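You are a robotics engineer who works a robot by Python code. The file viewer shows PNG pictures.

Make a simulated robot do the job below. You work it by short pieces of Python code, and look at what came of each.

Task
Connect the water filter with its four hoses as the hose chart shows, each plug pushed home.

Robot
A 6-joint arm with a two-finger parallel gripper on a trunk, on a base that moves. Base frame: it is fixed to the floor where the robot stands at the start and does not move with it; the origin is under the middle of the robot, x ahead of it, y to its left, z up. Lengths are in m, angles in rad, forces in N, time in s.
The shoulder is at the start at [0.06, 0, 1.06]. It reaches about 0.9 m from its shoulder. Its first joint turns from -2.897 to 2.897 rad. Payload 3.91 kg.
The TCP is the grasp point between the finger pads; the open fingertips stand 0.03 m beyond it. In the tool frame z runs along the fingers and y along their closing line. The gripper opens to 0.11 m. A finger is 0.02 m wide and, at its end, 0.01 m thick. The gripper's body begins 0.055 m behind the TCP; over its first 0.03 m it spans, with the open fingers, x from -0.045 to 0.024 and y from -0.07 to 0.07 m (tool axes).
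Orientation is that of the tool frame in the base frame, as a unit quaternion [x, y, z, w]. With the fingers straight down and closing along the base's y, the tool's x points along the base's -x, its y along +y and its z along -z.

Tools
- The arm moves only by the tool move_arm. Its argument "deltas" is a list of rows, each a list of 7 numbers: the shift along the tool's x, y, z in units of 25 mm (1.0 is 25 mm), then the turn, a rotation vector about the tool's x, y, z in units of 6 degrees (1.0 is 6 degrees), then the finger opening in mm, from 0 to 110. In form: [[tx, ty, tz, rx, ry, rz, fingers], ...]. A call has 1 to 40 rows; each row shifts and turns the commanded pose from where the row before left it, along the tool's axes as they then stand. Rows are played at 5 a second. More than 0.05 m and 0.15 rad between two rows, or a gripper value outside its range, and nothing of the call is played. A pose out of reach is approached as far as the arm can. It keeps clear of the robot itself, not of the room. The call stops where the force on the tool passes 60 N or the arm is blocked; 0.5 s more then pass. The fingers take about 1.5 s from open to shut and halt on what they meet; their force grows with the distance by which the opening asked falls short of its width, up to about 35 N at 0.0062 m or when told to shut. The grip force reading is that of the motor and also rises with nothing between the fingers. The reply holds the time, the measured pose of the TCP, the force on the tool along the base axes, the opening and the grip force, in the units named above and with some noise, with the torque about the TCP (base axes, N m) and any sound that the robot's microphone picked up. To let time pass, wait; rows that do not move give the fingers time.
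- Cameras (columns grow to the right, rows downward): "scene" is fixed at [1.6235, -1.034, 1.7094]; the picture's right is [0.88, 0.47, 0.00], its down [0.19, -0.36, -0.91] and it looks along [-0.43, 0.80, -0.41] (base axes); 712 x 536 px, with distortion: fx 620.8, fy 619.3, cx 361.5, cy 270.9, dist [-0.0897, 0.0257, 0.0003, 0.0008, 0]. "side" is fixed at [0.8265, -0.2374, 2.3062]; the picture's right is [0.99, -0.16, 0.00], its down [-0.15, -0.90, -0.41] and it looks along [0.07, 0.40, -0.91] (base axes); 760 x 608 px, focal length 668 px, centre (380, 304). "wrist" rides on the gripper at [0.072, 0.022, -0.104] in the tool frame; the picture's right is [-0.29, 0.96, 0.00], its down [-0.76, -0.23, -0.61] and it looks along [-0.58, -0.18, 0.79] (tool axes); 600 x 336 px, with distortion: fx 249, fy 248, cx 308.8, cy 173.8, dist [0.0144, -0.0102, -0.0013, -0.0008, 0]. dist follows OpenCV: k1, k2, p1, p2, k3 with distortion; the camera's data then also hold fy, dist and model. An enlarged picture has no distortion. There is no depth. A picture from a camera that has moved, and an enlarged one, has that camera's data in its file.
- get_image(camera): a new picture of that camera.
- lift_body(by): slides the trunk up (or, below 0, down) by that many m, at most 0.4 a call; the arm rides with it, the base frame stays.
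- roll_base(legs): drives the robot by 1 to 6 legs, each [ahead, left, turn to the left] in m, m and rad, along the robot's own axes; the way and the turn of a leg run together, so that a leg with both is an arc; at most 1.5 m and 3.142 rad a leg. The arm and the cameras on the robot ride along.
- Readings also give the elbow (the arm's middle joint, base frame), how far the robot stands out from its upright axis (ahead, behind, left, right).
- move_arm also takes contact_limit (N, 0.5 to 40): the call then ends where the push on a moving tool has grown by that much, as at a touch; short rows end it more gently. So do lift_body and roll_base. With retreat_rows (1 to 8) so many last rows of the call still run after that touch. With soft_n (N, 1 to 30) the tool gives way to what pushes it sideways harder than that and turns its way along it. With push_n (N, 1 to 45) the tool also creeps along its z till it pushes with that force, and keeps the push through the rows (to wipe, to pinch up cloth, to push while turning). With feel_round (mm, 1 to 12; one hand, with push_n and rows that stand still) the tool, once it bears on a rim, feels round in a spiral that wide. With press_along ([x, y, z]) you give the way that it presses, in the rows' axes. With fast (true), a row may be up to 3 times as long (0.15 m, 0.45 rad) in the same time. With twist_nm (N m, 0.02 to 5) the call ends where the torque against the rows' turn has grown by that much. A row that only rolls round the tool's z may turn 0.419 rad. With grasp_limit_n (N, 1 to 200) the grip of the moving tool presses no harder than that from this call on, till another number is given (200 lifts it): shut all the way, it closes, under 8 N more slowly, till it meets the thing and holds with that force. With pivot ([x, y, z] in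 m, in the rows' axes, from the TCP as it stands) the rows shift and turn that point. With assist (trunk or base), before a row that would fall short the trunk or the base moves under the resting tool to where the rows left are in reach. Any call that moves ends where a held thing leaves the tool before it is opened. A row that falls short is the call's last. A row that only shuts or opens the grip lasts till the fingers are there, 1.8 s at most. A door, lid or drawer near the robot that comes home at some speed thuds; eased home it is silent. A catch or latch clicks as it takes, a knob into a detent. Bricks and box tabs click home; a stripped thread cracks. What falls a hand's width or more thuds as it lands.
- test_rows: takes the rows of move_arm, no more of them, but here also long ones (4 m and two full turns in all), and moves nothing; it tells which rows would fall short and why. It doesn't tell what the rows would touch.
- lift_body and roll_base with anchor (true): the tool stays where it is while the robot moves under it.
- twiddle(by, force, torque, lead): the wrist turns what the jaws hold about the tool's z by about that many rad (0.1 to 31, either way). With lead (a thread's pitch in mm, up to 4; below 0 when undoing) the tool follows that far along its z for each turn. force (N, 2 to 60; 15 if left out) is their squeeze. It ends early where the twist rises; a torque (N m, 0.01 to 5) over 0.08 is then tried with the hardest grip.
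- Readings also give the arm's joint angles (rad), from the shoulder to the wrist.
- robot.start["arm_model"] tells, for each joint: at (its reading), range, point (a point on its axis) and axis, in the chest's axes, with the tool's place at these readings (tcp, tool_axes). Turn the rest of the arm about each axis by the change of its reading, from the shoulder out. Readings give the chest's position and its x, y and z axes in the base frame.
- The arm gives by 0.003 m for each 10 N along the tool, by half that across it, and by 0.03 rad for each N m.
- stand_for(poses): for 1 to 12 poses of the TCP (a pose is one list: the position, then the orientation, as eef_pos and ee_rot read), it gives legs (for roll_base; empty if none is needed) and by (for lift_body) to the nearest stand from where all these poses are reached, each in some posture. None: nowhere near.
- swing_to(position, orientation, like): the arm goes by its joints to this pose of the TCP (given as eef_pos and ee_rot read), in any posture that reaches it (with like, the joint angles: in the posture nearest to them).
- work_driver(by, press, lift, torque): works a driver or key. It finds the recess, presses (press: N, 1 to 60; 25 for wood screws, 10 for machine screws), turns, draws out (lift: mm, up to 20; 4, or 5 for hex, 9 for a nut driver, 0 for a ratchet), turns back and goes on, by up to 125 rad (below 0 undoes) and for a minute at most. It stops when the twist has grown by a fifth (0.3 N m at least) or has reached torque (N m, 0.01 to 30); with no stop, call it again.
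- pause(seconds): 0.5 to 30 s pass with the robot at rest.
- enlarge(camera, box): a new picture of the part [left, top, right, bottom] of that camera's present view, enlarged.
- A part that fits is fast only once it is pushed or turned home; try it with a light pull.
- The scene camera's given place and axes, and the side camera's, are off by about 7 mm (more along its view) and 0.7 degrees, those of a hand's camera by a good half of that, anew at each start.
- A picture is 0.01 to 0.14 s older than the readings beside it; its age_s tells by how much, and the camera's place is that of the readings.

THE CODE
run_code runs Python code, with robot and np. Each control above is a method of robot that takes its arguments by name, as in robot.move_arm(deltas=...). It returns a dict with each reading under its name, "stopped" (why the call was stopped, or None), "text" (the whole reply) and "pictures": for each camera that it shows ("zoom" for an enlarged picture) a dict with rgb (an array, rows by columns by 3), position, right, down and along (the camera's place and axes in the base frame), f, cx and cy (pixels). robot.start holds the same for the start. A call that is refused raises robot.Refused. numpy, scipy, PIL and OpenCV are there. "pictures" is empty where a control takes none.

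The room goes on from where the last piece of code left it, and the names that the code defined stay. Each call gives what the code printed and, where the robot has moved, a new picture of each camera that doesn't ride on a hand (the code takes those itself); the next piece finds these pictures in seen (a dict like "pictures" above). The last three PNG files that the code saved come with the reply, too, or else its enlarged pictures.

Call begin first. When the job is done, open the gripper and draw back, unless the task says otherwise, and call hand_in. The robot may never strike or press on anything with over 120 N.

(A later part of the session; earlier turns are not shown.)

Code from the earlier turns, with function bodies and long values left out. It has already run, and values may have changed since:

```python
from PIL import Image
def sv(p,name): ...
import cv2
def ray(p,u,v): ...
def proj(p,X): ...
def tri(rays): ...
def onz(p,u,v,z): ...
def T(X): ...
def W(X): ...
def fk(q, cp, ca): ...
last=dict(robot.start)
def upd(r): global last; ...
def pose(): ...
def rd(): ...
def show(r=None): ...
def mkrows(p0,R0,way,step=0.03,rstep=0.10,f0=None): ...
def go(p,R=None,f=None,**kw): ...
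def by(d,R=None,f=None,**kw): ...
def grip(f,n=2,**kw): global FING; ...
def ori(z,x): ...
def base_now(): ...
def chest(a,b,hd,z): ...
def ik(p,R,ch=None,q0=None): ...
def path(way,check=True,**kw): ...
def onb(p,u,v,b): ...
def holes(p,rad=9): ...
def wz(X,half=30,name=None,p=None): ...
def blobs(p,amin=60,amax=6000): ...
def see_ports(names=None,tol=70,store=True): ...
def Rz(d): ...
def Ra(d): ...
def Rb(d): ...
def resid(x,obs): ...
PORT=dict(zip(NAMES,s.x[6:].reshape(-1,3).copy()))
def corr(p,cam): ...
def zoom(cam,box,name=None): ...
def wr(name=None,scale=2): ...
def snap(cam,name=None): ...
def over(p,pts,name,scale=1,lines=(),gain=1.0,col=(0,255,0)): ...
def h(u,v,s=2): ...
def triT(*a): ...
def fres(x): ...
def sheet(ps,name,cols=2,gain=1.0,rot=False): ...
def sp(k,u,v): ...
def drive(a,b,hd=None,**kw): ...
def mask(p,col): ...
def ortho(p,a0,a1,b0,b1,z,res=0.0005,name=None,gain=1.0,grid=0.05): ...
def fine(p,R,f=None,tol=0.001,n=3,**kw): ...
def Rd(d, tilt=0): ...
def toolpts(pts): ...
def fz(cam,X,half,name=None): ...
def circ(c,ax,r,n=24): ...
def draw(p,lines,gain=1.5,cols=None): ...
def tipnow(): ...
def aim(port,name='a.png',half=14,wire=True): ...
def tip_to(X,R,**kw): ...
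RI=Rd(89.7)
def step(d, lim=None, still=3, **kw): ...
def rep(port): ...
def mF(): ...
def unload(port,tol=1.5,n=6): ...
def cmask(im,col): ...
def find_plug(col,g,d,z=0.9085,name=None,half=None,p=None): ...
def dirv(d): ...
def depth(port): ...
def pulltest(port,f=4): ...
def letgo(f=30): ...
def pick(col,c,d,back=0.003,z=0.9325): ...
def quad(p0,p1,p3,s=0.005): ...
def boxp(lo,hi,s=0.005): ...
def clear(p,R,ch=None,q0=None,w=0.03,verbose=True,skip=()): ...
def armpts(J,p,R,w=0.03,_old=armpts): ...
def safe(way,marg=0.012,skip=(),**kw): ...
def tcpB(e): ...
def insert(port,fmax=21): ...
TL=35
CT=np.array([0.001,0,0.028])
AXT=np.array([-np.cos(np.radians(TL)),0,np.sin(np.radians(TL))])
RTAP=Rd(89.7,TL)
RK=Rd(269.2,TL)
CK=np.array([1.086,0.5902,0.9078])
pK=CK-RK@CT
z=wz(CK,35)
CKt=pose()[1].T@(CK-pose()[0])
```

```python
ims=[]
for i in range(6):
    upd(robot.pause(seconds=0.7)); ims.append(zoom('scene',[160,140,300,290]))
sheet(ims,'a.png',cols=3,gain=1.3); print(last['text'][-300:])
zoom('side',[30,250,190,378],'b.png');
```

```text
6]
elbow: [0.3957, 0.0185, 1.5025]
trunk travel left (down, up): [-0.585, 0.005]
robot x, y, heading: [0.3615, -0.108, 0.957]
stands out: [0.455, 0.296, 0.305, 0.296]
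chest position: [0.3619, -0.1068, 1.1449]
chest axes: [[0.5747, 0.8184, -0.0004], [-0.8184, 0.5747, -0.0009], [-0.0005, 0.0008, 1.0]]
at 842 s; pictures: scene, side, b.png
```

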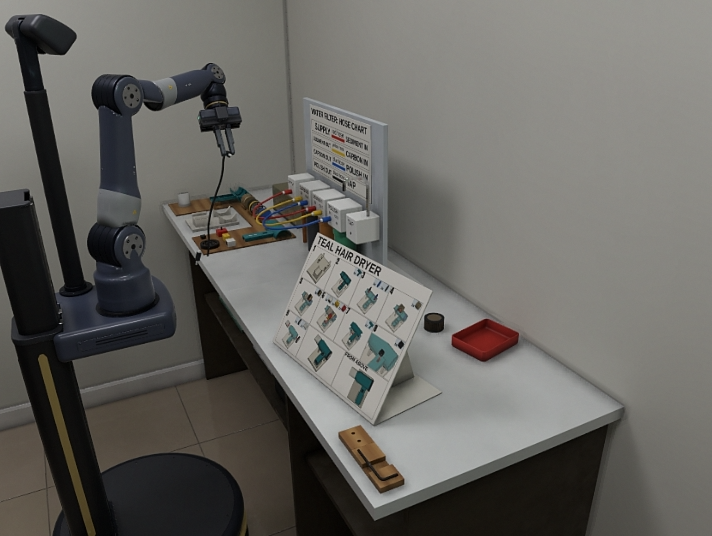

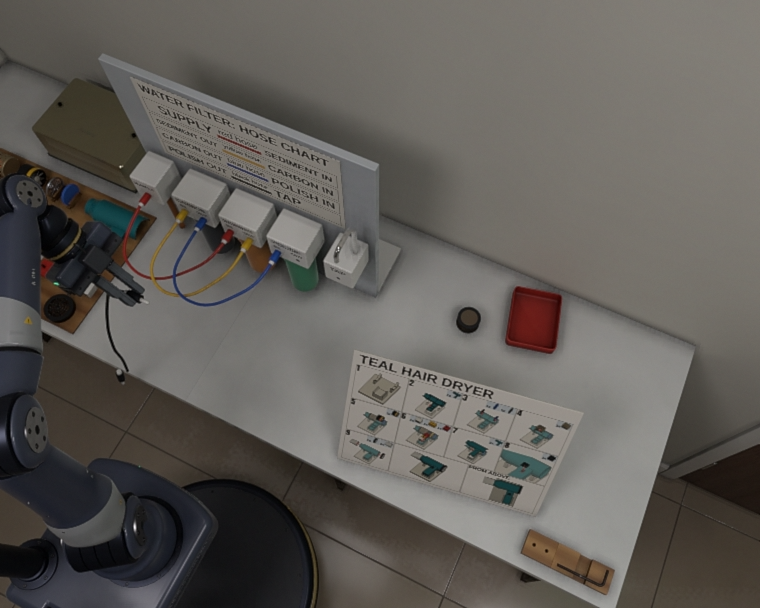

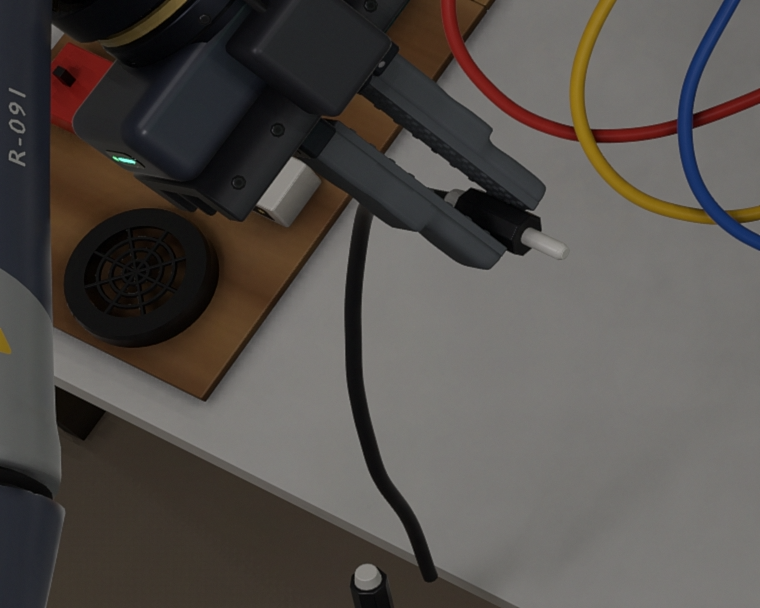

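View /workdir/runs/start0/a.png

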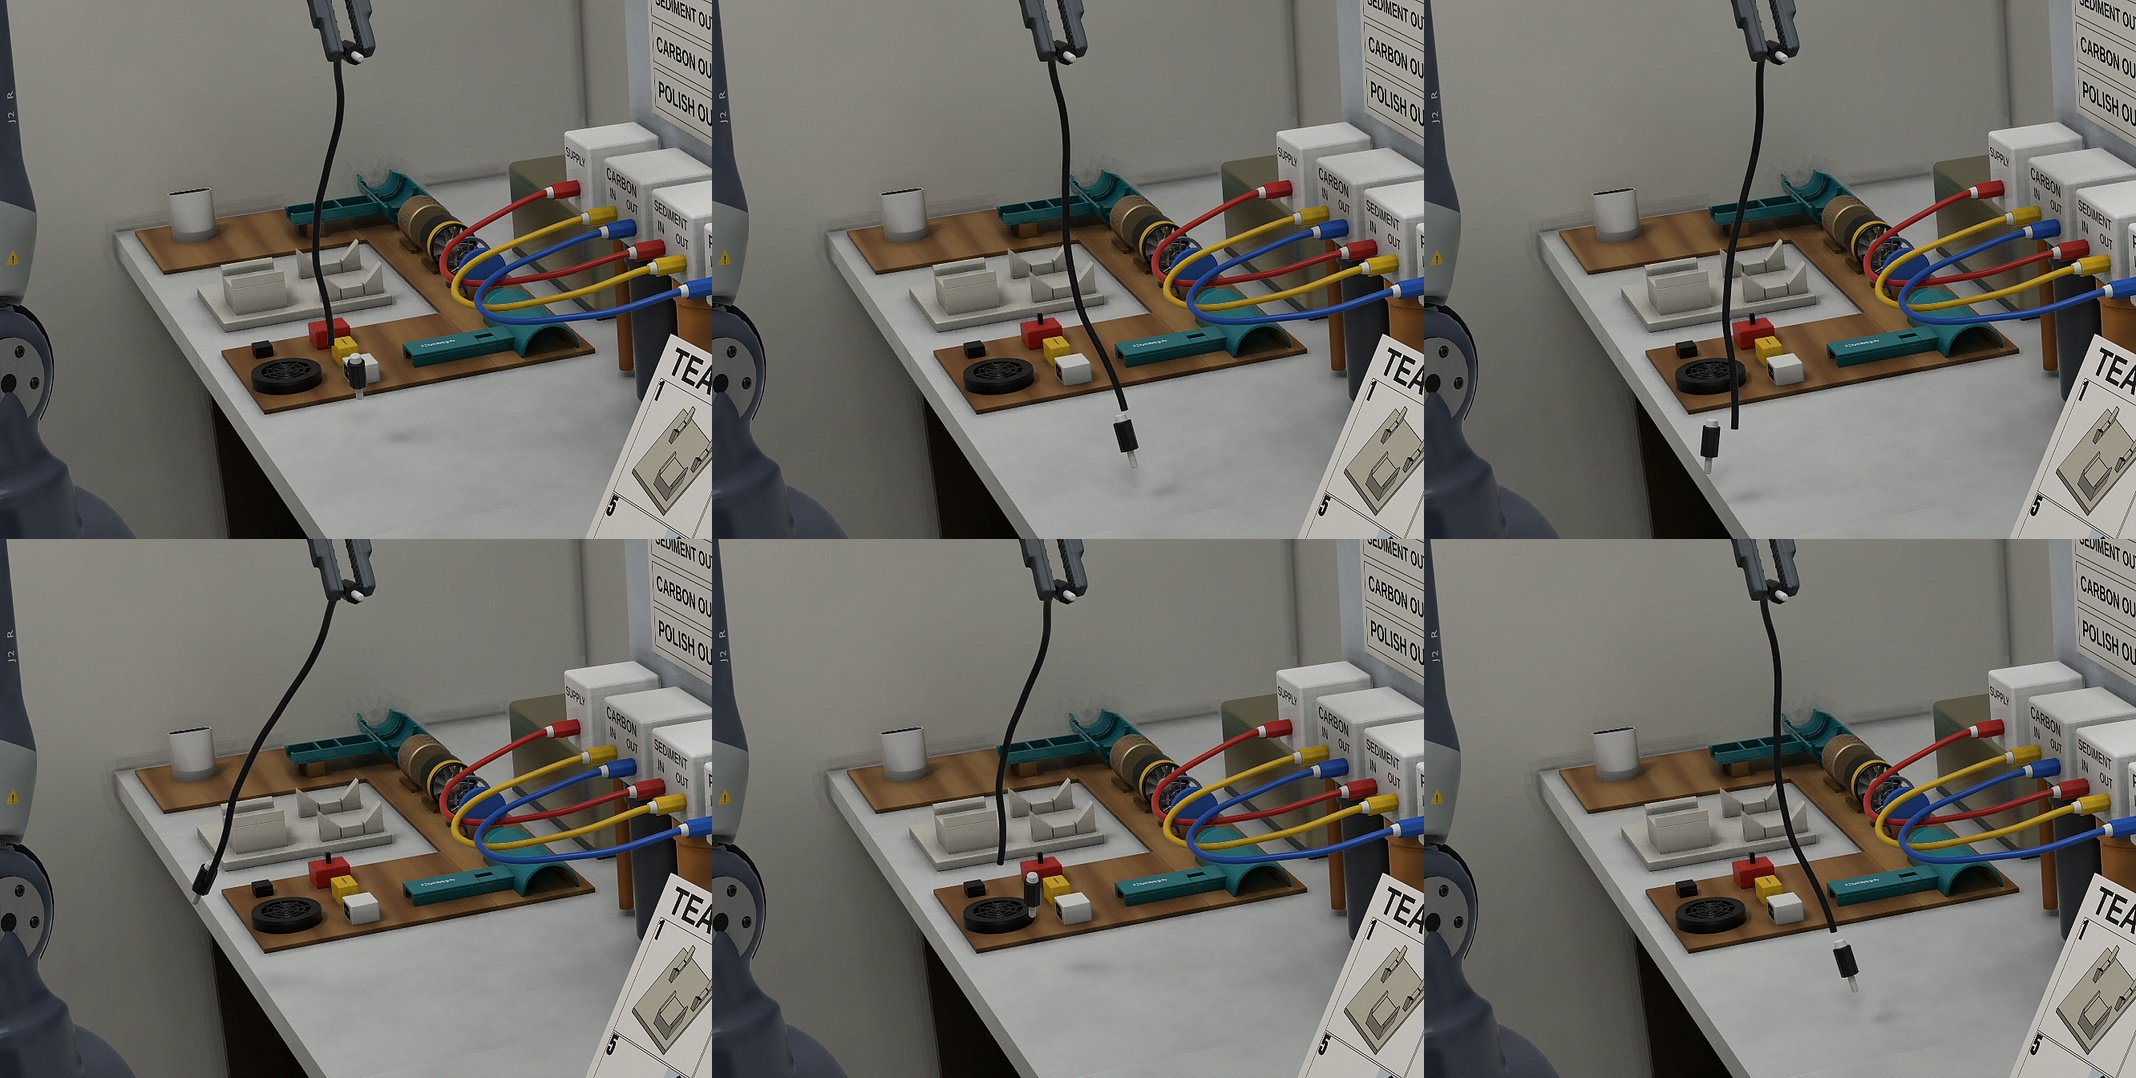

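```python
path([([0.29,0.535,1.325],Rd(0,TL)),([0.32,0.54,1.29],Rd(0,TL)),([0.38,0.54,1.25],Rd(0,TL))],step=0.008)
upd(robot.pause(seconds=1.5)); ims=[]
for i in range(2):
    upd(robot.pause(seconds=0.7)); ims.append(zoom('scene',[170,160,330,320]))
sheet(ims,'a.png',cols=2,gain=1.3)
```

```text
t=849.3 p [0.3813 0.5397 1.2497] x [-0.822 -0.003 -0.57 ] z [ 0.57   0.003 -0.822] F [-0.5  1.  -0.5] M [0.   0.01 0.02] w 0.0142 g 35.1 | stopped: None
    q [-0.26  0.2   0.    1.55 -0.58  1.56  1.88] elbow [0.347 0.224 1.506] base [0.358 0.12 ] hd 1.570 chestz 1.145 {}
at 852 s; pictures: scene, side, a.png
```

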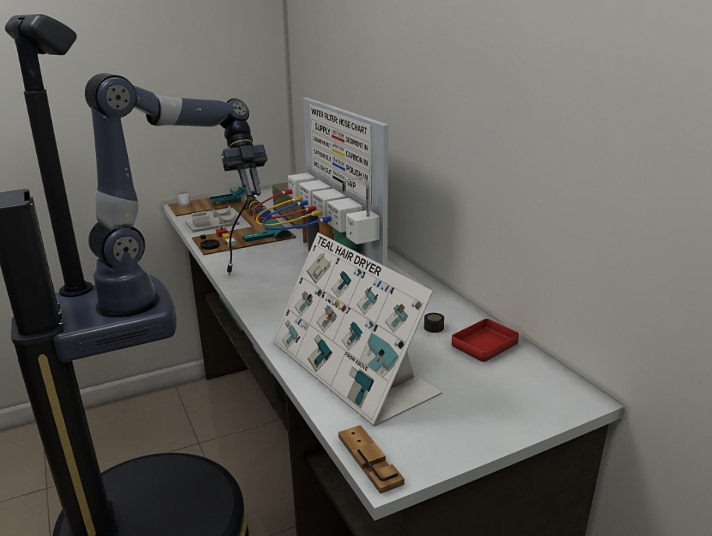

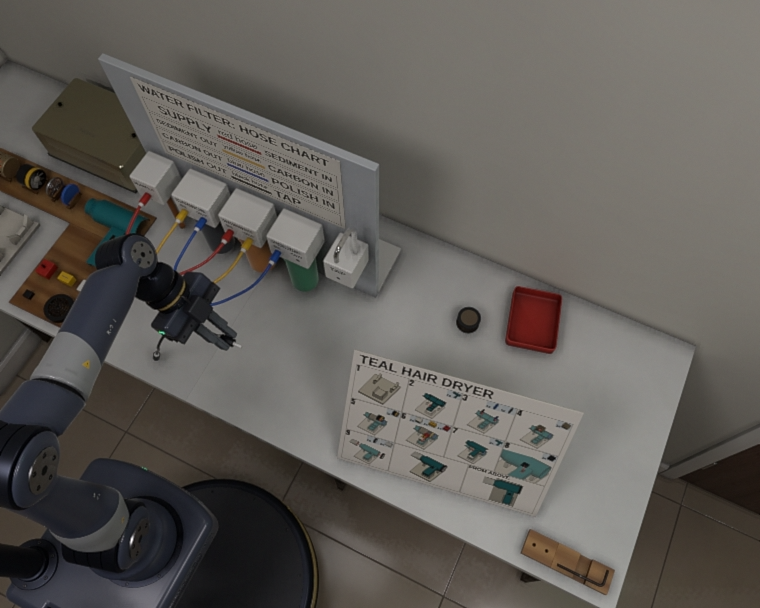

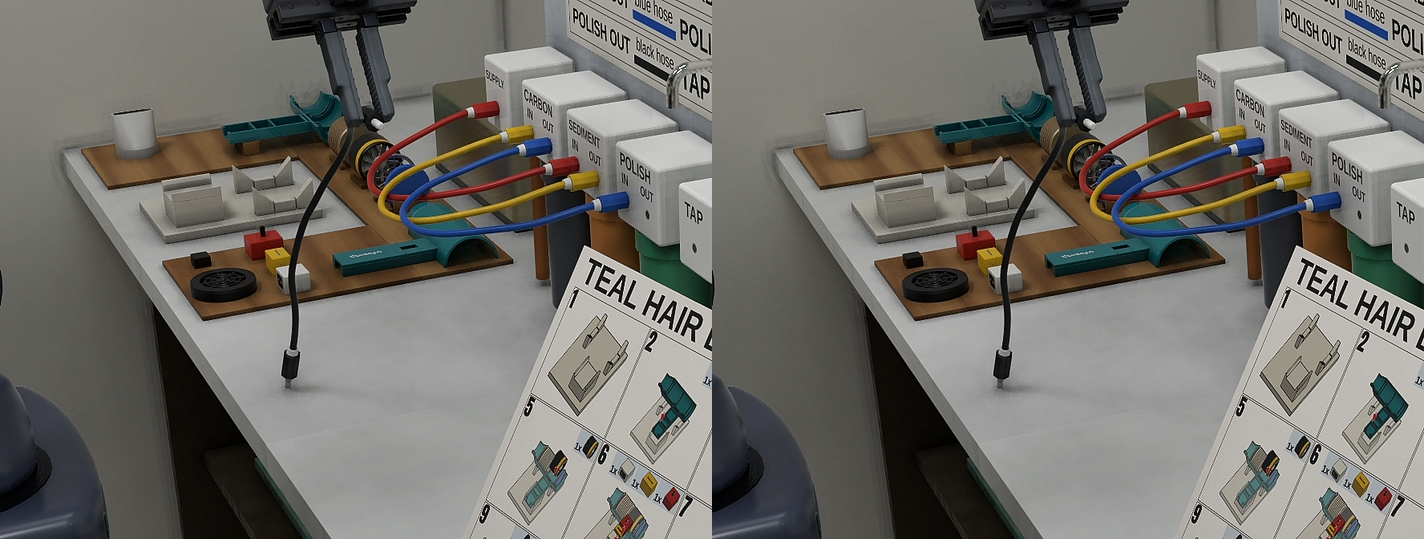

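```python
safe([([0.45,0.545,1.19],Rd(0,TL)),([0.505,0.55,1.11],Rd(0,TL)),([0.52,0.56,1.06],Rd(5,TL))],step=0.008)
zoom('scene',[170,160,330,320],'b.png')
safe([([0.52,0.62,1.085],Rd(25,TL)),([0.50,0.67,1.115],Rd(55,TL)),([0.478,0.70,1.123],RTAP)],step=0.008,rstep=0.06)
Ct=np.array([0.0008,0,0.027]); HOLD=dict(tip=Ct+AXT*0.029,ax=AXT)
tip_to(PORT['TAP']-[0,0.008,0],RTAP,contact_limit=3)
step([0,0,0])
zz=aim('TAP','a.png')
zoom('scene',[220,140,400,330],'c.png');
```

```text
clear {}
t=859.1 p [0.5204 0.5598 1.0589] x [-0.815 -0.068 -0.576] z [ 0.574  0.044 -0.818] F [ 1.1 -0.2 -0.4] M [0.01 0.01 0.01] w 0.0142 g 34.8 | stopped: None
    q [ 0.12  0.5   0.    1.83 -0.83  0.87  1.94] elbow [0.377 0.328 1.48 ] base [0.358 0.12 ] hd 1.570 chestz 1.145 {}
clear {'sign2': (0.044, 'body')}
t=865.3 p [0.4759 0.6983 1.1243] x [-0.004 -0.816 -0.578] z [ 0.01   0.578 -0.816] F [ 0.1 -0.5 -0.3] M [-0.03  0.   -0.04] w 0.0142 g 34.6 | stopped: None
    q [ 0.29  0.47  0.    1.62  0.35  0.48 -0.54] elbow [0.398 0.312 1.484] base [0.358 0.12 ] hd 1.570 chestz 1.145 {}
t=867.7 p [0.4758 0.73   1.1229] x [-0.001 -0.822 -0.57 ] z [-0.003  0.57  -0.822] F [ 0.7 -0.6 -0.9] M [ 0.01  0.02 -0.02] w 0.0142 g 35.1 | stopped: None
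    q [ 0.27  0.55  0.    1.5   0.31  0.53 -0.49] elbow [0.402 0.341 1.47 ] base [0.358 0.12 ] hd 1.570 chestz 1.145 {}
scene hole px [416. 255.] tip px [372. 265.] mm/px 0.185
side hole px [423. 227.] tip px [390. 284.] mm/px 0.126
tip-port [-0.2329 -8.8593 -0.292 ] axis [-0.0011  1.     -0.0049]
at 869 s; pictures: scene, side, b.png, a.png, c.png
```

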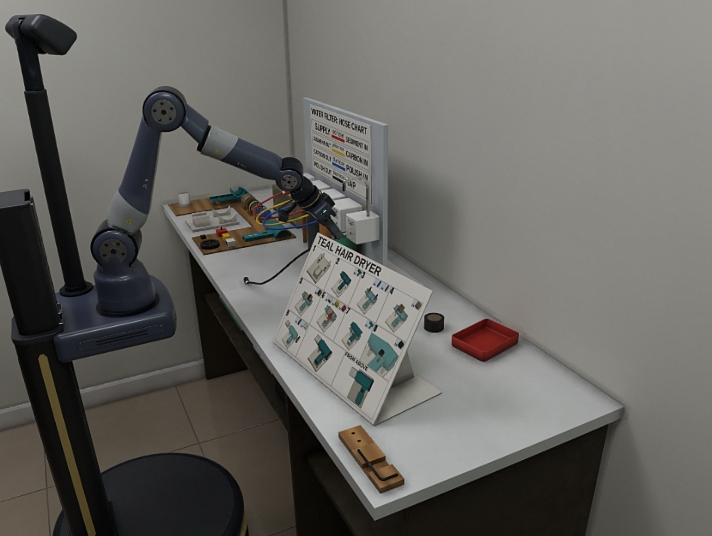

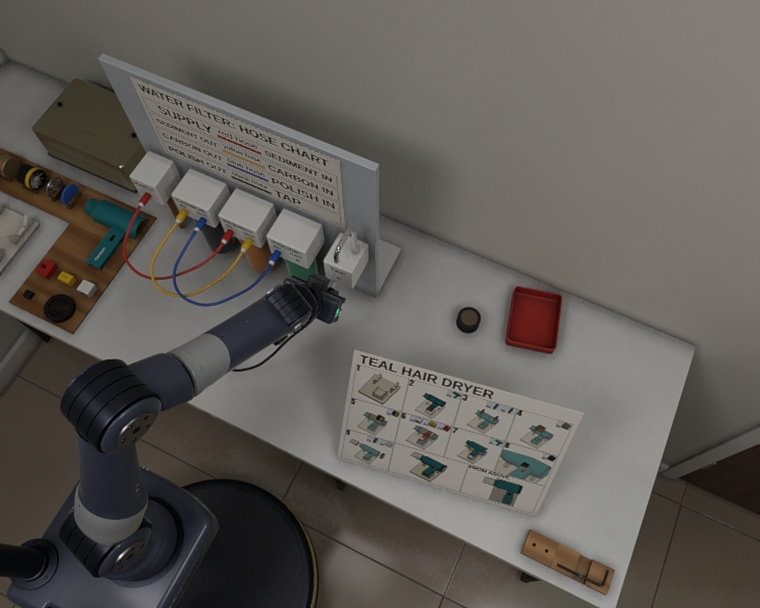

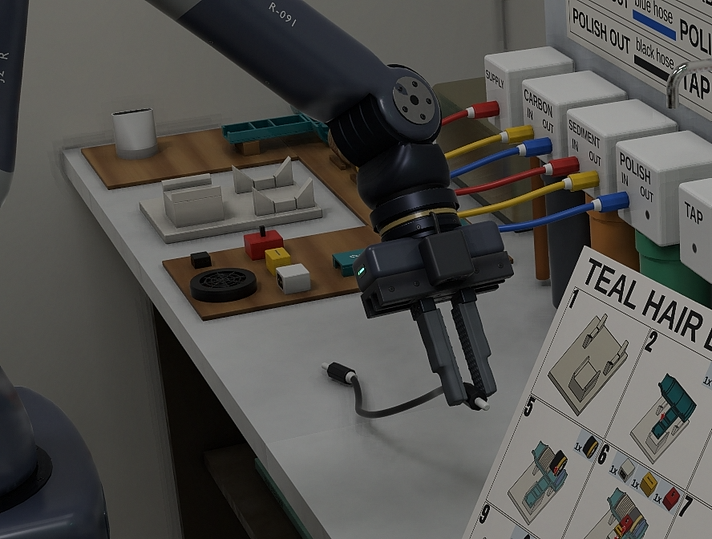

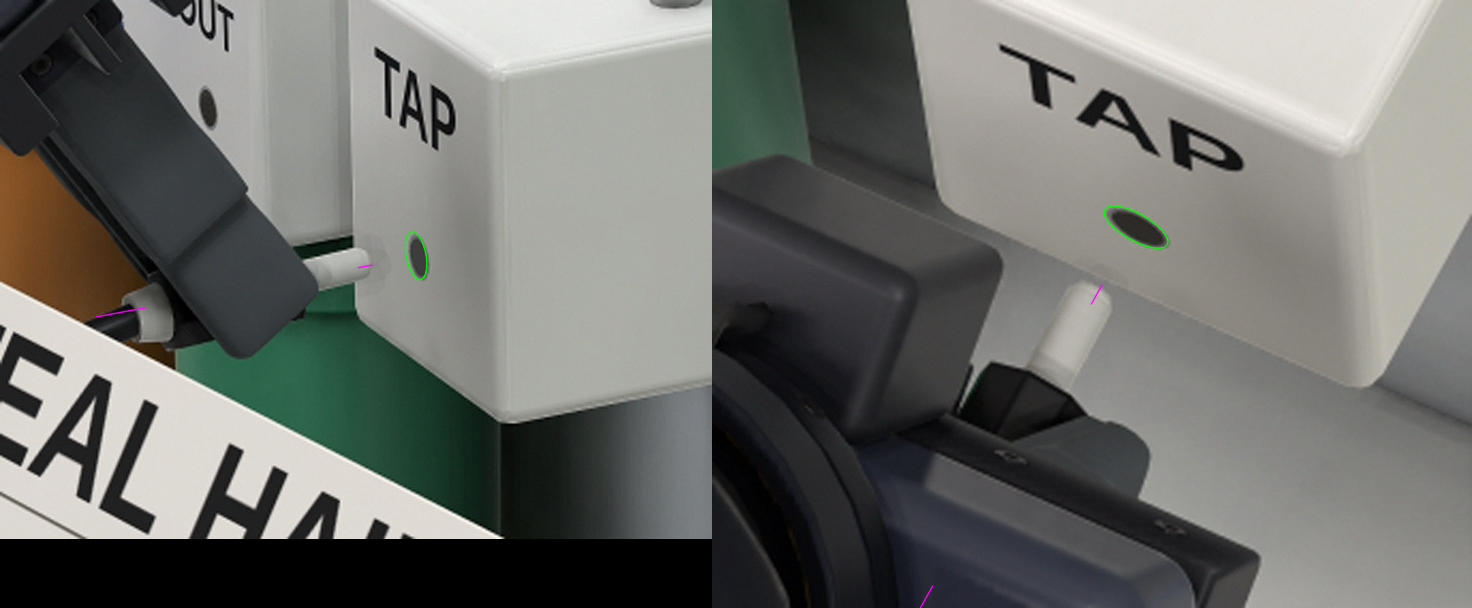

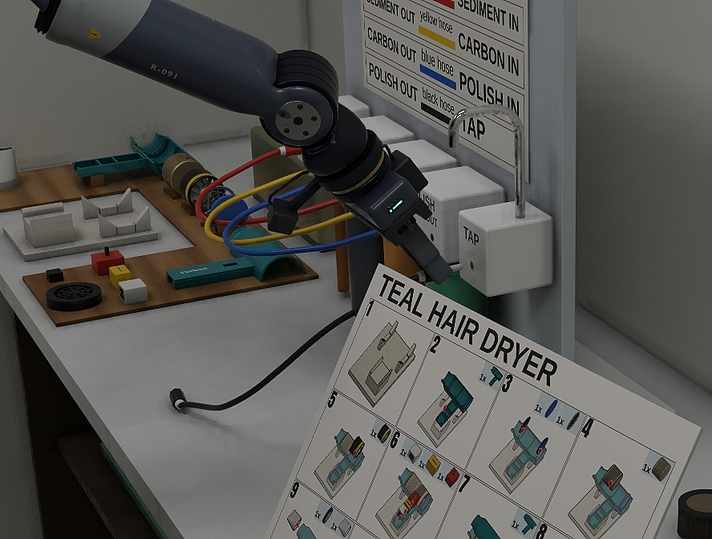

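```python
X,e=triT((zz[0],367,263),(zz[1],383,291)); print('tip-port',(X-PORT['TAP'])*1000,e)
H_,e=triT((zz[0],418,257),(zz[1],425,228)); print('hole-port',(H_-PORT['TAP'])*1000,e)
p,R=pose(); HOLD['tip']=R.T@(X-(H_-PORT['TAP'])-p); print(HOLD['tip'])
dv=PORT['TAP']-tipnow()[0]
step([dv[0],0.005,dv[2]]); rep('TAP')
zz=aim('TAP','a.png')
```

```text
tip-port [ -0.4407 -10.0192   0.1318] [0.0002 0.0002]
hole-port [ 0.1502  0.2315 -0.3639] [0.0001 0.0001]
[-0.0223  0.0004  0.0422]
tip-port mm [ 0.4 -5.3 -0.6] F [-0.4  0.1  0. ] M [ 0.03  0.01 -0.04] w 0.0142  ['mean force: [-0.19, 0.21, -0.38]']
scene hole px [416. 255.] tip px [391. 264.] mm/px 0.185
side hole px [423. 227.] tip px [408. 264.] mm/px 0.126
tip-port [ 0.4233 -5.2596 -0.6043] axis [-0.0011  1.     -0.0049]
at 870 s; pictures: scene, side, a.png
```

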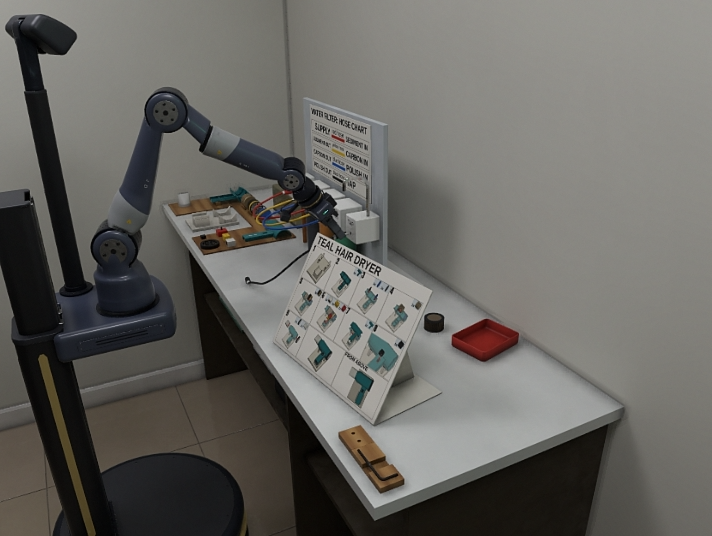

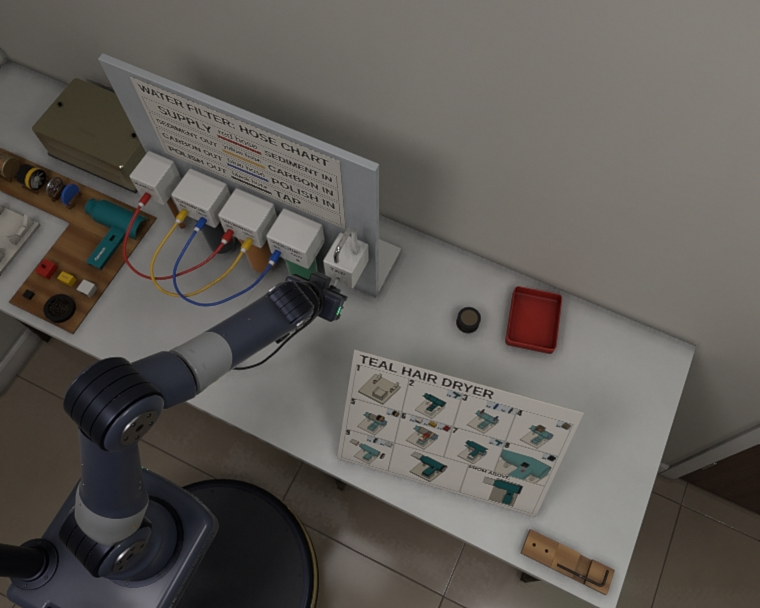

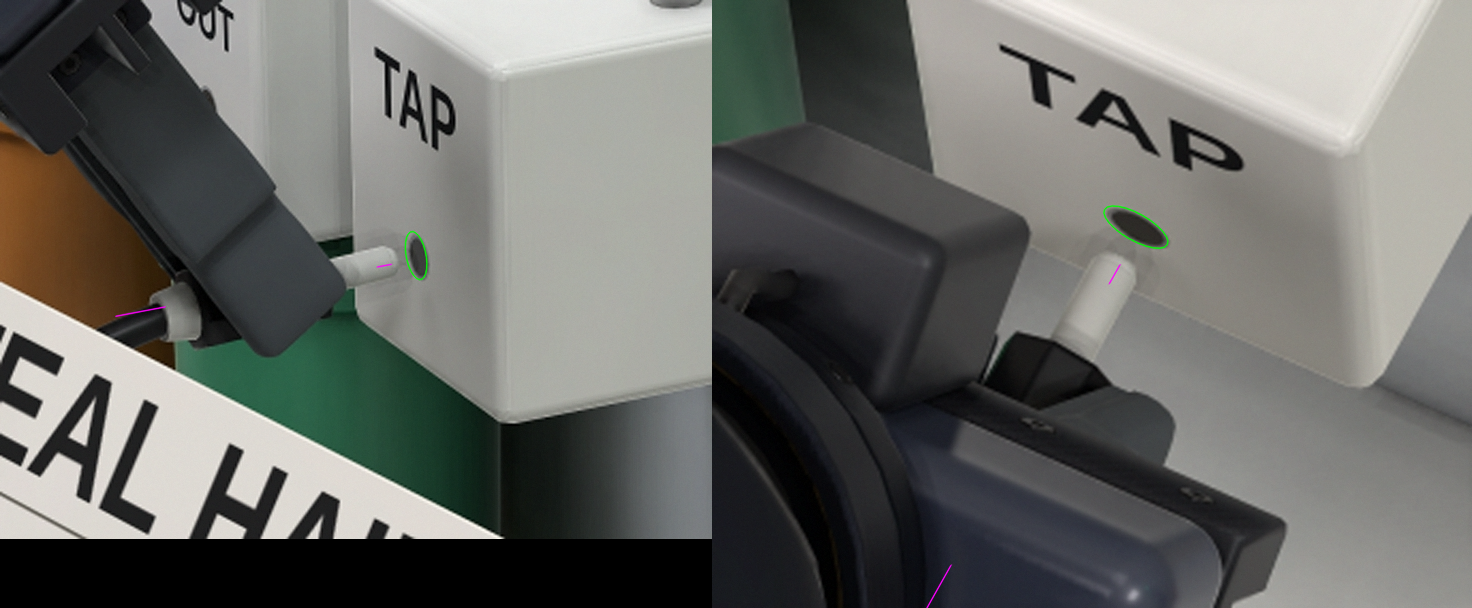

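```python
ok=insert('TAP')
zz=aim('TAP','a.png',wire=False)
zoom('scene',[300,160,400,260],'b.png');
```

```text
tip-port mm [-1.3 -2.6  0.1] F [-0.7 -0.2  0.1] M [-0.04 -0.01 -0.01] w 0.0142  ['mean force: [-0.32, 0.24, -0.1]']
tip-port mm [-0.3  0.8 -0. ] F [-0.1  0.3  0.4] M [ 0.   -0.02 -0.03] w 0.0142  ['mean force: [0.38, -0.1, 0.08]']
tip-port mm [-0.3  1.   1.3] F [-0.6 -0.   0. ] M [ 0.    0.   -0.03] w 0.0142  ['mean force: [0.04, 0.17, -0.07]']
tip-port mm [0.3 4.7 0.4] F [1.1 0.  0.2] M [ 0.01 -0.01 -0.01] w 0.0142  ['mean force: [-0.02, -0.88, -0.51]']
tip-port mm [ 0.7  5.9 -0.9] F [ 1.2 -3.1  0.7] M [0. 0. 0.] w 0.0142  ['mean force: [-1.64, -2.21, 0.91]']
tip-port mm [-0.1  6.3 -0.7] F [-0.1 -4.6  0.4] M [-0.09  0.02  0.04] w 0.0142  ['mean force: [-3.35, -3.34, -0.15]']
tip-port mm [-1.1  7.9  0.3] F [-0.4 -3.3  0.3] M [-0.1   0.02  0.02] w 0.0142  ['mean force: [-2.16, -3.2, -0.3]']
tip-port mm [ 0.  10.1 -0.4] F [ 0.9 -4.2 -0.2] M [-0.09  0.01 -0.03] w 0.0142  ['mean force: [-2.54, -4.0, 0.07]']
tip-port mm [ 1.3 11.2 -0.5] F [-0.9 -8.6  1.4] M [-0.11 -0.    0.02] w 0.0142  ['mean force: [-5.01, -5.78, 1.65]']
tip-port mm [ 1.3 11.8 -0.5] F [-1.4 -9.8  2.3] M [-0.18  0.01  0.06] w 0.0142  ['mean force: [-7.22, -7.35, 1.78]']
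tip-port mm [ 0.3 12.9 -0.6] F [ -0.5 -12.    1. ] M [-0.23  0.05  0.02] w 0.0142  ['mean force: [-7.55, -9.46, 1.8]']
tip-port mm [ 0.  13.3 -0. ] F [ -2.  -14.7   0.4] M [-0.34  0.02  0.01] w 0.0142  ['mean force: [-9.15, -11.31, 0.6]']
tip-port mm [ 0.1 16.8 -1.7] F [  1.4 -11.5  -1. ] M [-0.29 -0.01 -0.03] w 0.0142  ['mean force: [-6.79, -9.34, 0.18]', 'heard: snap']
tip-port mm [-0.  17.3 -1.8] F [  1.  -13.2  -0.8] M [-0.36 -0.02 -0.04] w 0.0142  ['mean force: [-7.65, -12.4, 0.17]']
tip-port mm [ 0.5 18.4  0.3] F [  0.1 -15.8  -0.7] M [-0.45  0.01  0.  ] w 0.0142  ['mean force: [-9.23, -13.7, 0.68]']
tip-port mm [ 0.7 18.5  0.3] F [ -0.1 -20.9   2.1] M [-0.49  0.04  0.01] w 0.0142  ['mean force: [-12.0, -17.02, 2.52]']
tip-port mm [ 0.7 18.5  0.3] F [  1.5 -21.9   0.7] M [-0.52 -0.04 -0.06] w 0.0142  ['mean force: [-10.99, -19.23, 0.98]']
heard ['snap'] depth 18.5
scene hole px [416. 255.] tip px [506. 237.] mm/px 0.185
side hole px [423. 227.] tip px [495. 109.] mm/px 0.126
tip-port [ 0.6538 18.4786  0.333 ] axis [-0.0009  0.9995 -0.0302]
at 888 s; pictures: scene, side, a.png, b.png
```

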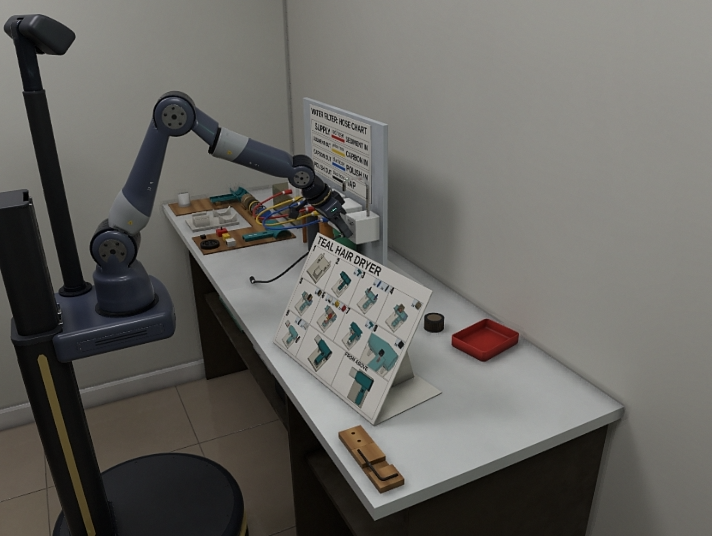

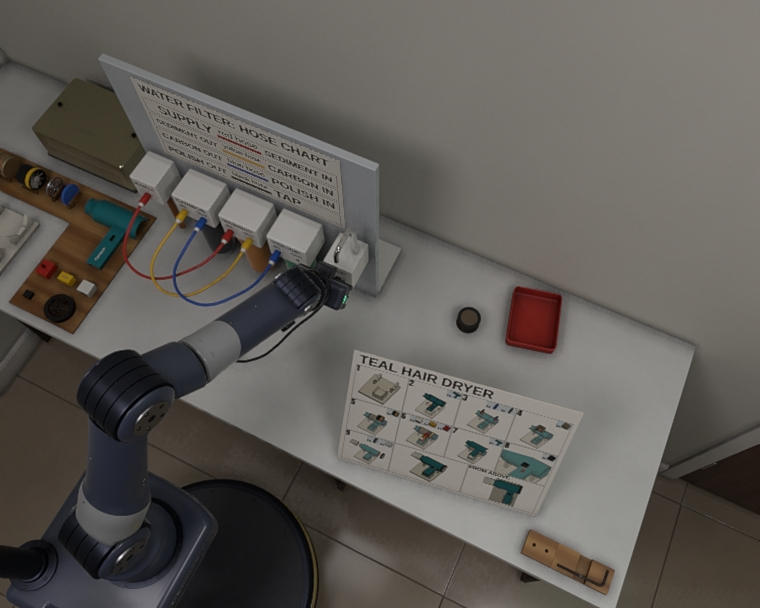

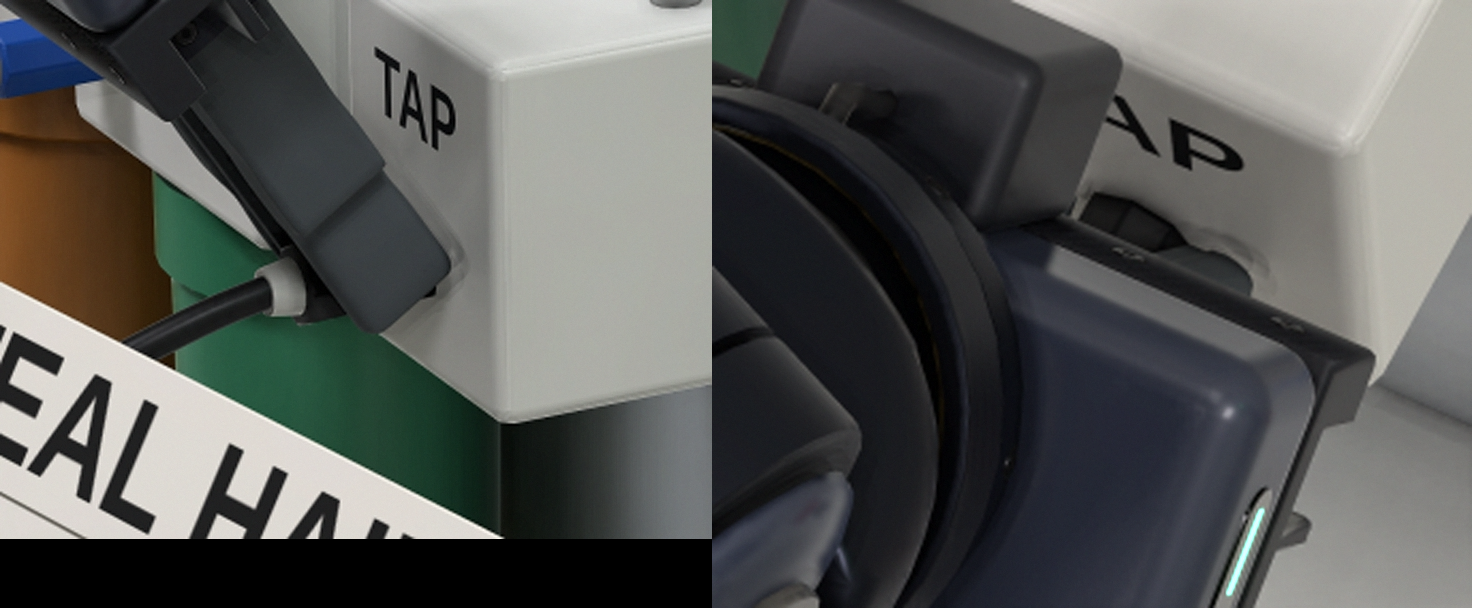

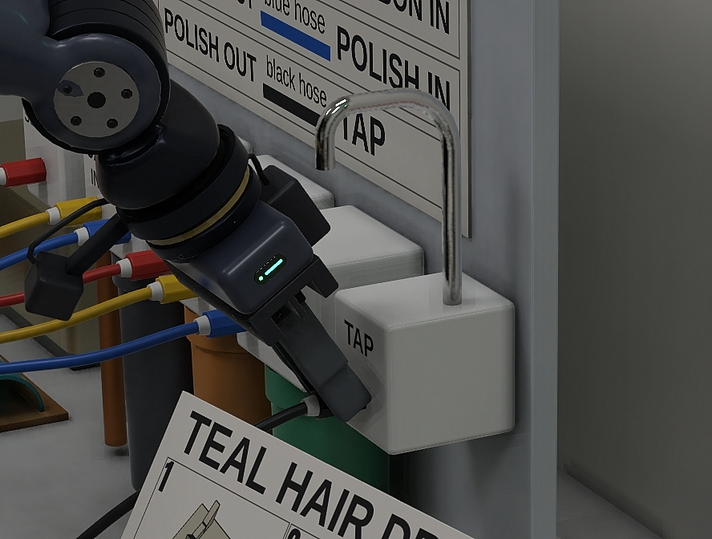

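```python
pulltest('TAP',2.5)
grip(28,3)
p,R=pose(); go(p-R[:,2]*0.05+[0,-0.01,0],RTAP,step=0.012)
safe([([0.44,0.63,1.22],Rd(90,15))])
zz=aim('TAP','a.png',wire=False)
pc=snap('scene'); g=T(onz(pc,252,279,0.909)); print(g)
drive(0.38,0.10)
path([([0.33,0.52,1.2],Rd(140)),([g[0],g[1]-0.02,1.16],Rd(185),50),([g[0],g[1]-0.025,1.03],Rd(185))])
wr('c.png')
c,d=find_plug('black',g,185,name='b.png')
```

```text
tip-port mm [ 0.6 18.5  0.9] F [-1.3  3.4  0.2] M [0.09 0.04 0.05] w 0.0142  ['mean force: [0.67, 4.14, 0.61]']
pull: moved 0.0 mm at 3.8 N
tip-port mm [ 0.6 18.4  0.9] F [-1.3  3.2  0.8] M [ 0.02 -0.01  0.  ] w 0.0142  ['mean force: [1.5, 2.83, 0.69]']
t=896.1 p [0.4767 0.7554 1.1214] x [ 0.002 -0.82  -0.573] z [-0.002  0.573 -0.82 ] F [ 0.1 -0.   0. ] M [ 0.01 -0.    0.03] w 0.0279 g 0.0 | stopped: None
    q [ 0.26  0.6   0.    1.41  0.28  0.55 -0.46] elbow [0.405 0.355 1.462] base [0.358 0.12 ] hd 1.570 chestz 1.146 {}
t=897.6 p [0.4768 0.7172 1.1625] x [-0.006 -0.82  -0.572] z [ 0.002  0.572 -0.82 ] F [0.2 0.1 0.1] M [0.   0.   0.02] w 0.0279 g 0.0 | stopped: None
    q [ 0.28  0.46  0.    1.49  0.27  0.61 -0.44] elbow [0.396 0.312 1.484] base [0.358 0.12 ] hd 1.570 chestz 1.146 {}
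clear {'spout': (0.044, 'body')}
t=899.0 p [0.4398 0.6309 1.2212] x [-0.002 -0.965 -0.262] z [-0.     0.262 -0.965] F [-0.1  0.2 -0.6] M [0.02 0.01 0.01] w 0.0279 g 0.0 | stopped: None
    q [ 0.21  0.29  0.    1.44  0.06  1.15 -0.22] elbow [0.373 0.258 1.501] base [0.358 0.12 ] hd 1.570 chestz 1.146 {}
scene hole px [416. 255.] tip px [-282. -143.] mm/px 0.185
side hole px [423. 227.] tip px [-375.  609.] mm/px 0.126
tip-port [ -36.5271 -119.1294   85.9986] axis [ 0.0015  0.9407 -0.3393]
[0.2287 0.5628 0.909 ]
t=899.9 p [0.4615 0.6134 1.2219] x [-0.002 -0.966 -0.26 ] z [-0.001  0.26  -0.966] F [-0.4  0.4  0.1] M [-0.02 -0.03  0.02] w 0.0279 g 0.0 | stopped: None
    q [ 0.21  0.3   0.    1.43  0.06  1.16 -0.22] elbow [0.397 0.24  1.502] base [0.377 0.106] hd 1.573 chestz 1.145 {}
t=904.9 p [0.2277 0.5377 1.0269] x [0.996 0.084 0.006] z [ 0.006  0.002 -1.   ] F [ 0.4  0.4 -0.3] M [0.03 0.02 0.01] w 0.0503 g 0.1 | stopped: None
    q [-0.39  0.55  0.    1.72 -0.01  0.88 -1.26] elbow [0.318 0.314 1.472] base [0.377 0.106] hd 1.573 chestz 1.145 {}
plug [0.2386 0.5599] dir 171.2 width 15.2 len 27.7
at 905 s; pictures: scene, side, a.png, c.png, b.png
```

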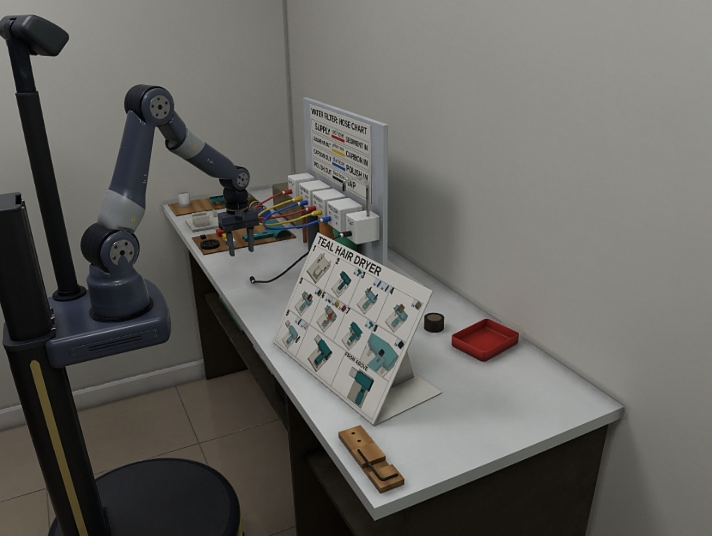

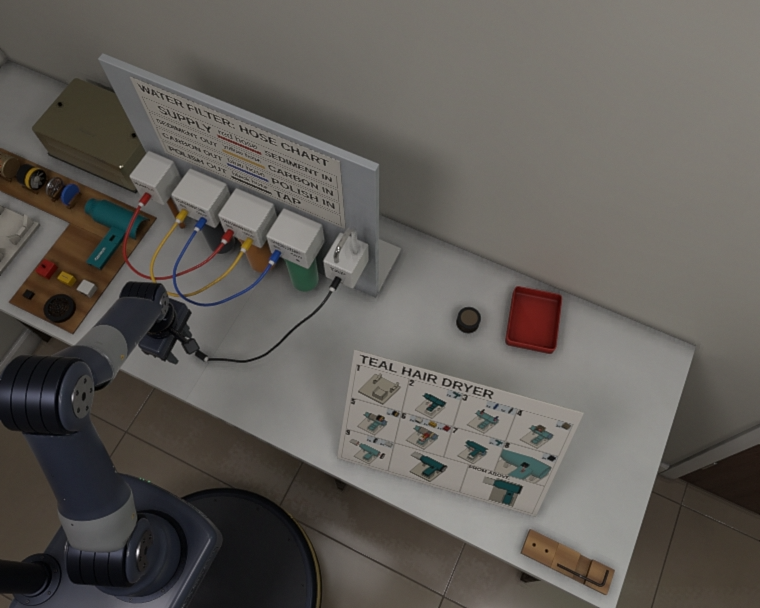

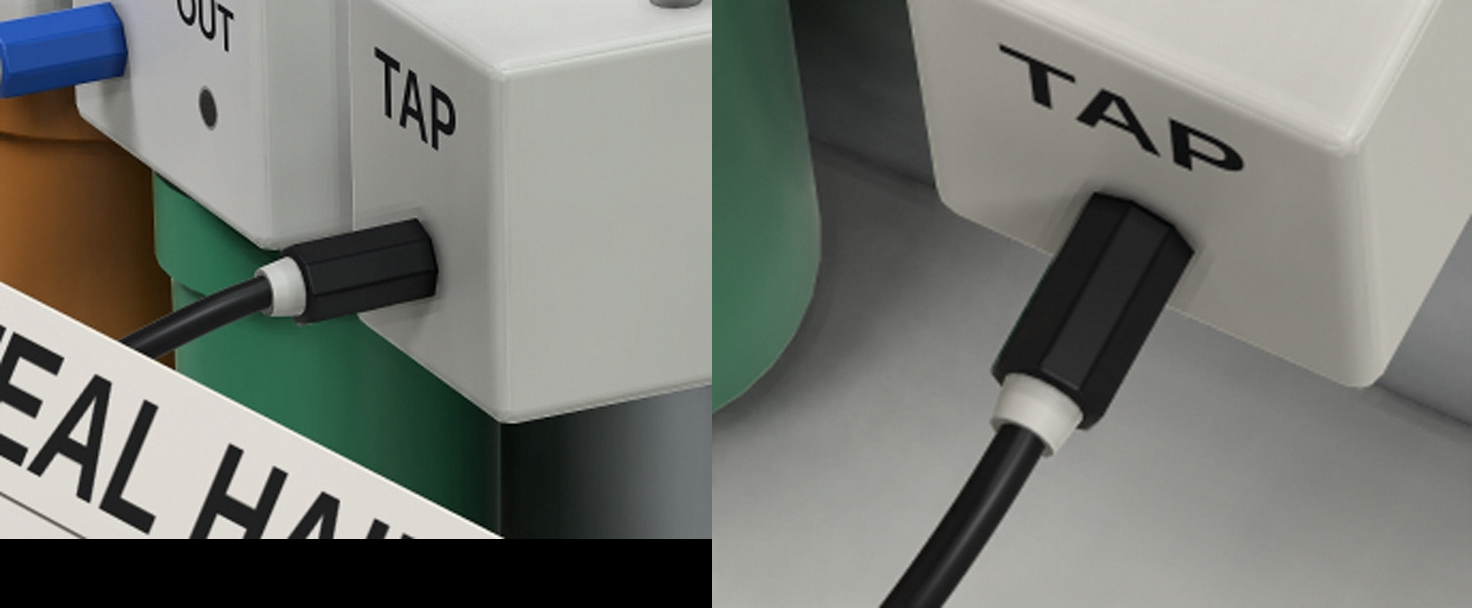

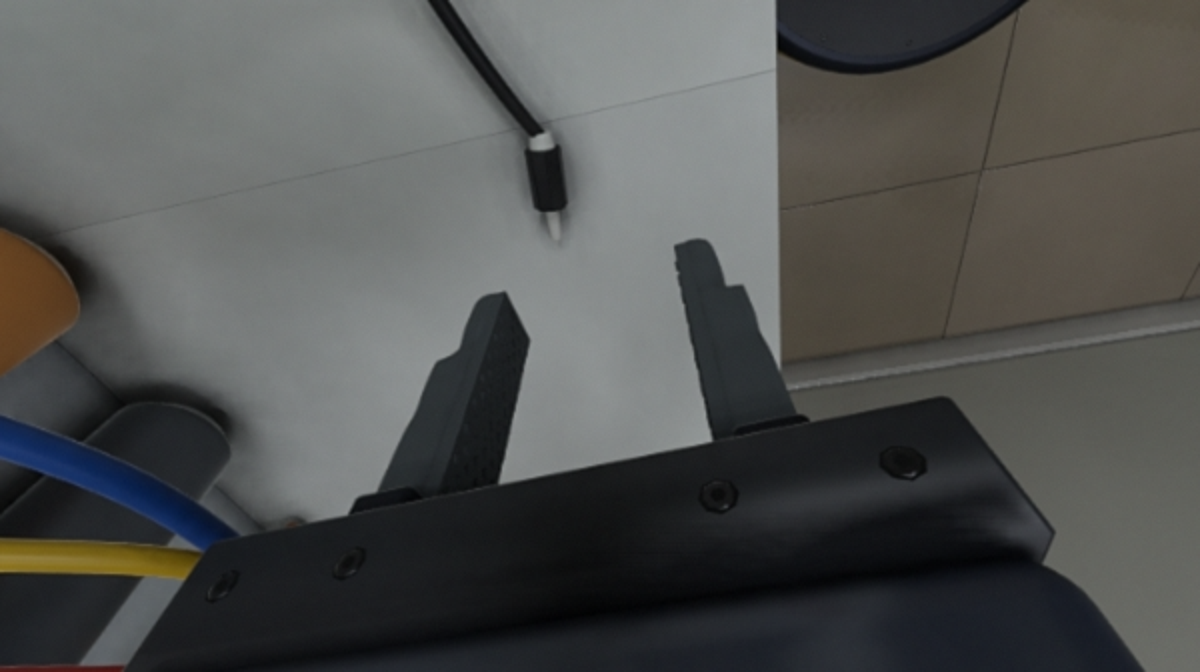

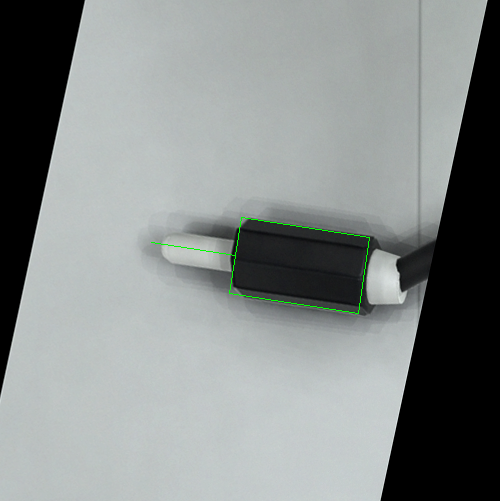

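```python
path([([0.24,0.52,1.0],Rd(175),36),([0.241,0.52,0.96],Rd(d),36)],step=0.012)
c,d=pick('black',c,d)
zoom('scene',[200,170,340,300],'c.png')
path([([0.245,0.555,0.945],Rd(d)),([0.26,0.515,0.96],Rd(178)),([0.28,0.515,1.16],Rd(185)),([0.30,0.62,1.18],Rd(150)),([0.365,0.70,1.15],Rd(105)),([0.383,0.725,1.126],RI)],step=0.010,rstep=0.06)
HOLD=dict(tip=np.array([-0.0322,0,0.0243]),ax=np.array([-1.,0,0]))
tip_to(PORT['POUT']-[0,0.006,0],RI,contact_limit=3)
step([0,0,0])
zz=aim('POUT','a.png')
```

```text
t=906.7 p [0.2411 0.5169 0.961 ] x [ 0.989 -0.149 -0.001] z [-0.001 -0.002 -1.   ] F [-0.6 -0.2  0. ] M [0.02 0.   0.  ] w 0.0361 g 0.0 | stopped: None
    q [-0.37  0.66  0.    1.82  0.    0.66 -1.06] elbow [0.308 0.352 1.452] base [0.377 0.106] hd 1.573 chestz 1.145 {}
t=908.4 p [0.2419 0.5602 0.9599] x [ 0.989 -0.147  0.006] z [ 0.006 -0.001 -1.   ] F [0.6 0.3 0.2] M [-0.02 -0.01  0.02] w 0.0361 g 0.0 | stopped: None
    q [-0.33  0.73  0.    1.68 -0.    0.73 -1.09] elbow [0.307 0.37  1.436] base [0.377 0.106] hd 1.573 chestz 1.145 {}
plug [0.2369 0.5601] dir 168.8 width 15.0 len 28.8
t=910.7 p [0.2409 0.5584 0.9318] x [ 0.981 -0.196  0.005] z [ 0.005 -0.003 -1.   ] F [ 0.2 -0.2 -0.4] M [ 0.01 -0.01 -0.02] w 0.0302 g 0.1 | stopped: None
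    q [-0.34  0.8   0.    1.69 -0.    0.66 -1.04] elbow [0.301 0.388 1.42 ] base [0.377 0.106] hd 1.573 chestz 1.145 {}
t=912.0 p [0.2411 0.5587 0.9321] x [ 0.981 -0.196  0.006] z [ 0.005 -0.005 -1.   ] F [-0.4  0.2  0.5] M [0.01 0.04 0.01] w 0.0145 g 35.1 | stopped: None
    q [-0.33  0.79  0.    1.69 -0.    0.66 -1.04] elbow [0.301 0.388 1.42 ] base [0.377 0.106] hd 1.573 chestz 1.145 {}
t=924.4 p [0.3853 0.7263 1.1238] x [-0.002 -1.    -0.002] z [-0.004  0.002 -1.   ] F [ 0.2 -0.1  0. ] M [-0.04 -0.01  0.02] w 0.0145 g 35.4 | stopped: None
    q [ 0.01  0.79  0.    0.96  0.    1.38 -0.01] elbow [0.383 0.399 1.422] base [0.377 0.106] hd 1.573 chestz 1.145 {}
t=927.2 p [0.3833 0.7446 1.1244] x [ 0.001 -1.     0.002] z [-0.001 -0.002 -1.   ] F [-0.1  0.3  0.1] M [-0.01  0.04  0.02] w 0.0145 g 35.2 | stopped: None
    q [ 0.01  0.85  0.    0.87  0.    1.42 -0.01] elbow [0.378 0.414 1.41 ] base [0.377 0.106] hd 1.573 chestz 1.145 {}
scene hole px [414. 257.] tip px [385. 263.] mm/px 0.194
side hole px [423. 222.] tip px [400. 261.] mm/px 0.128
tip-port [-0.0467 -6.1529 -0.1275] axis [ 0.0022  1.     -0.0009]
at 928 s; pictures: scene, side, b.png, c.png, a.png
```

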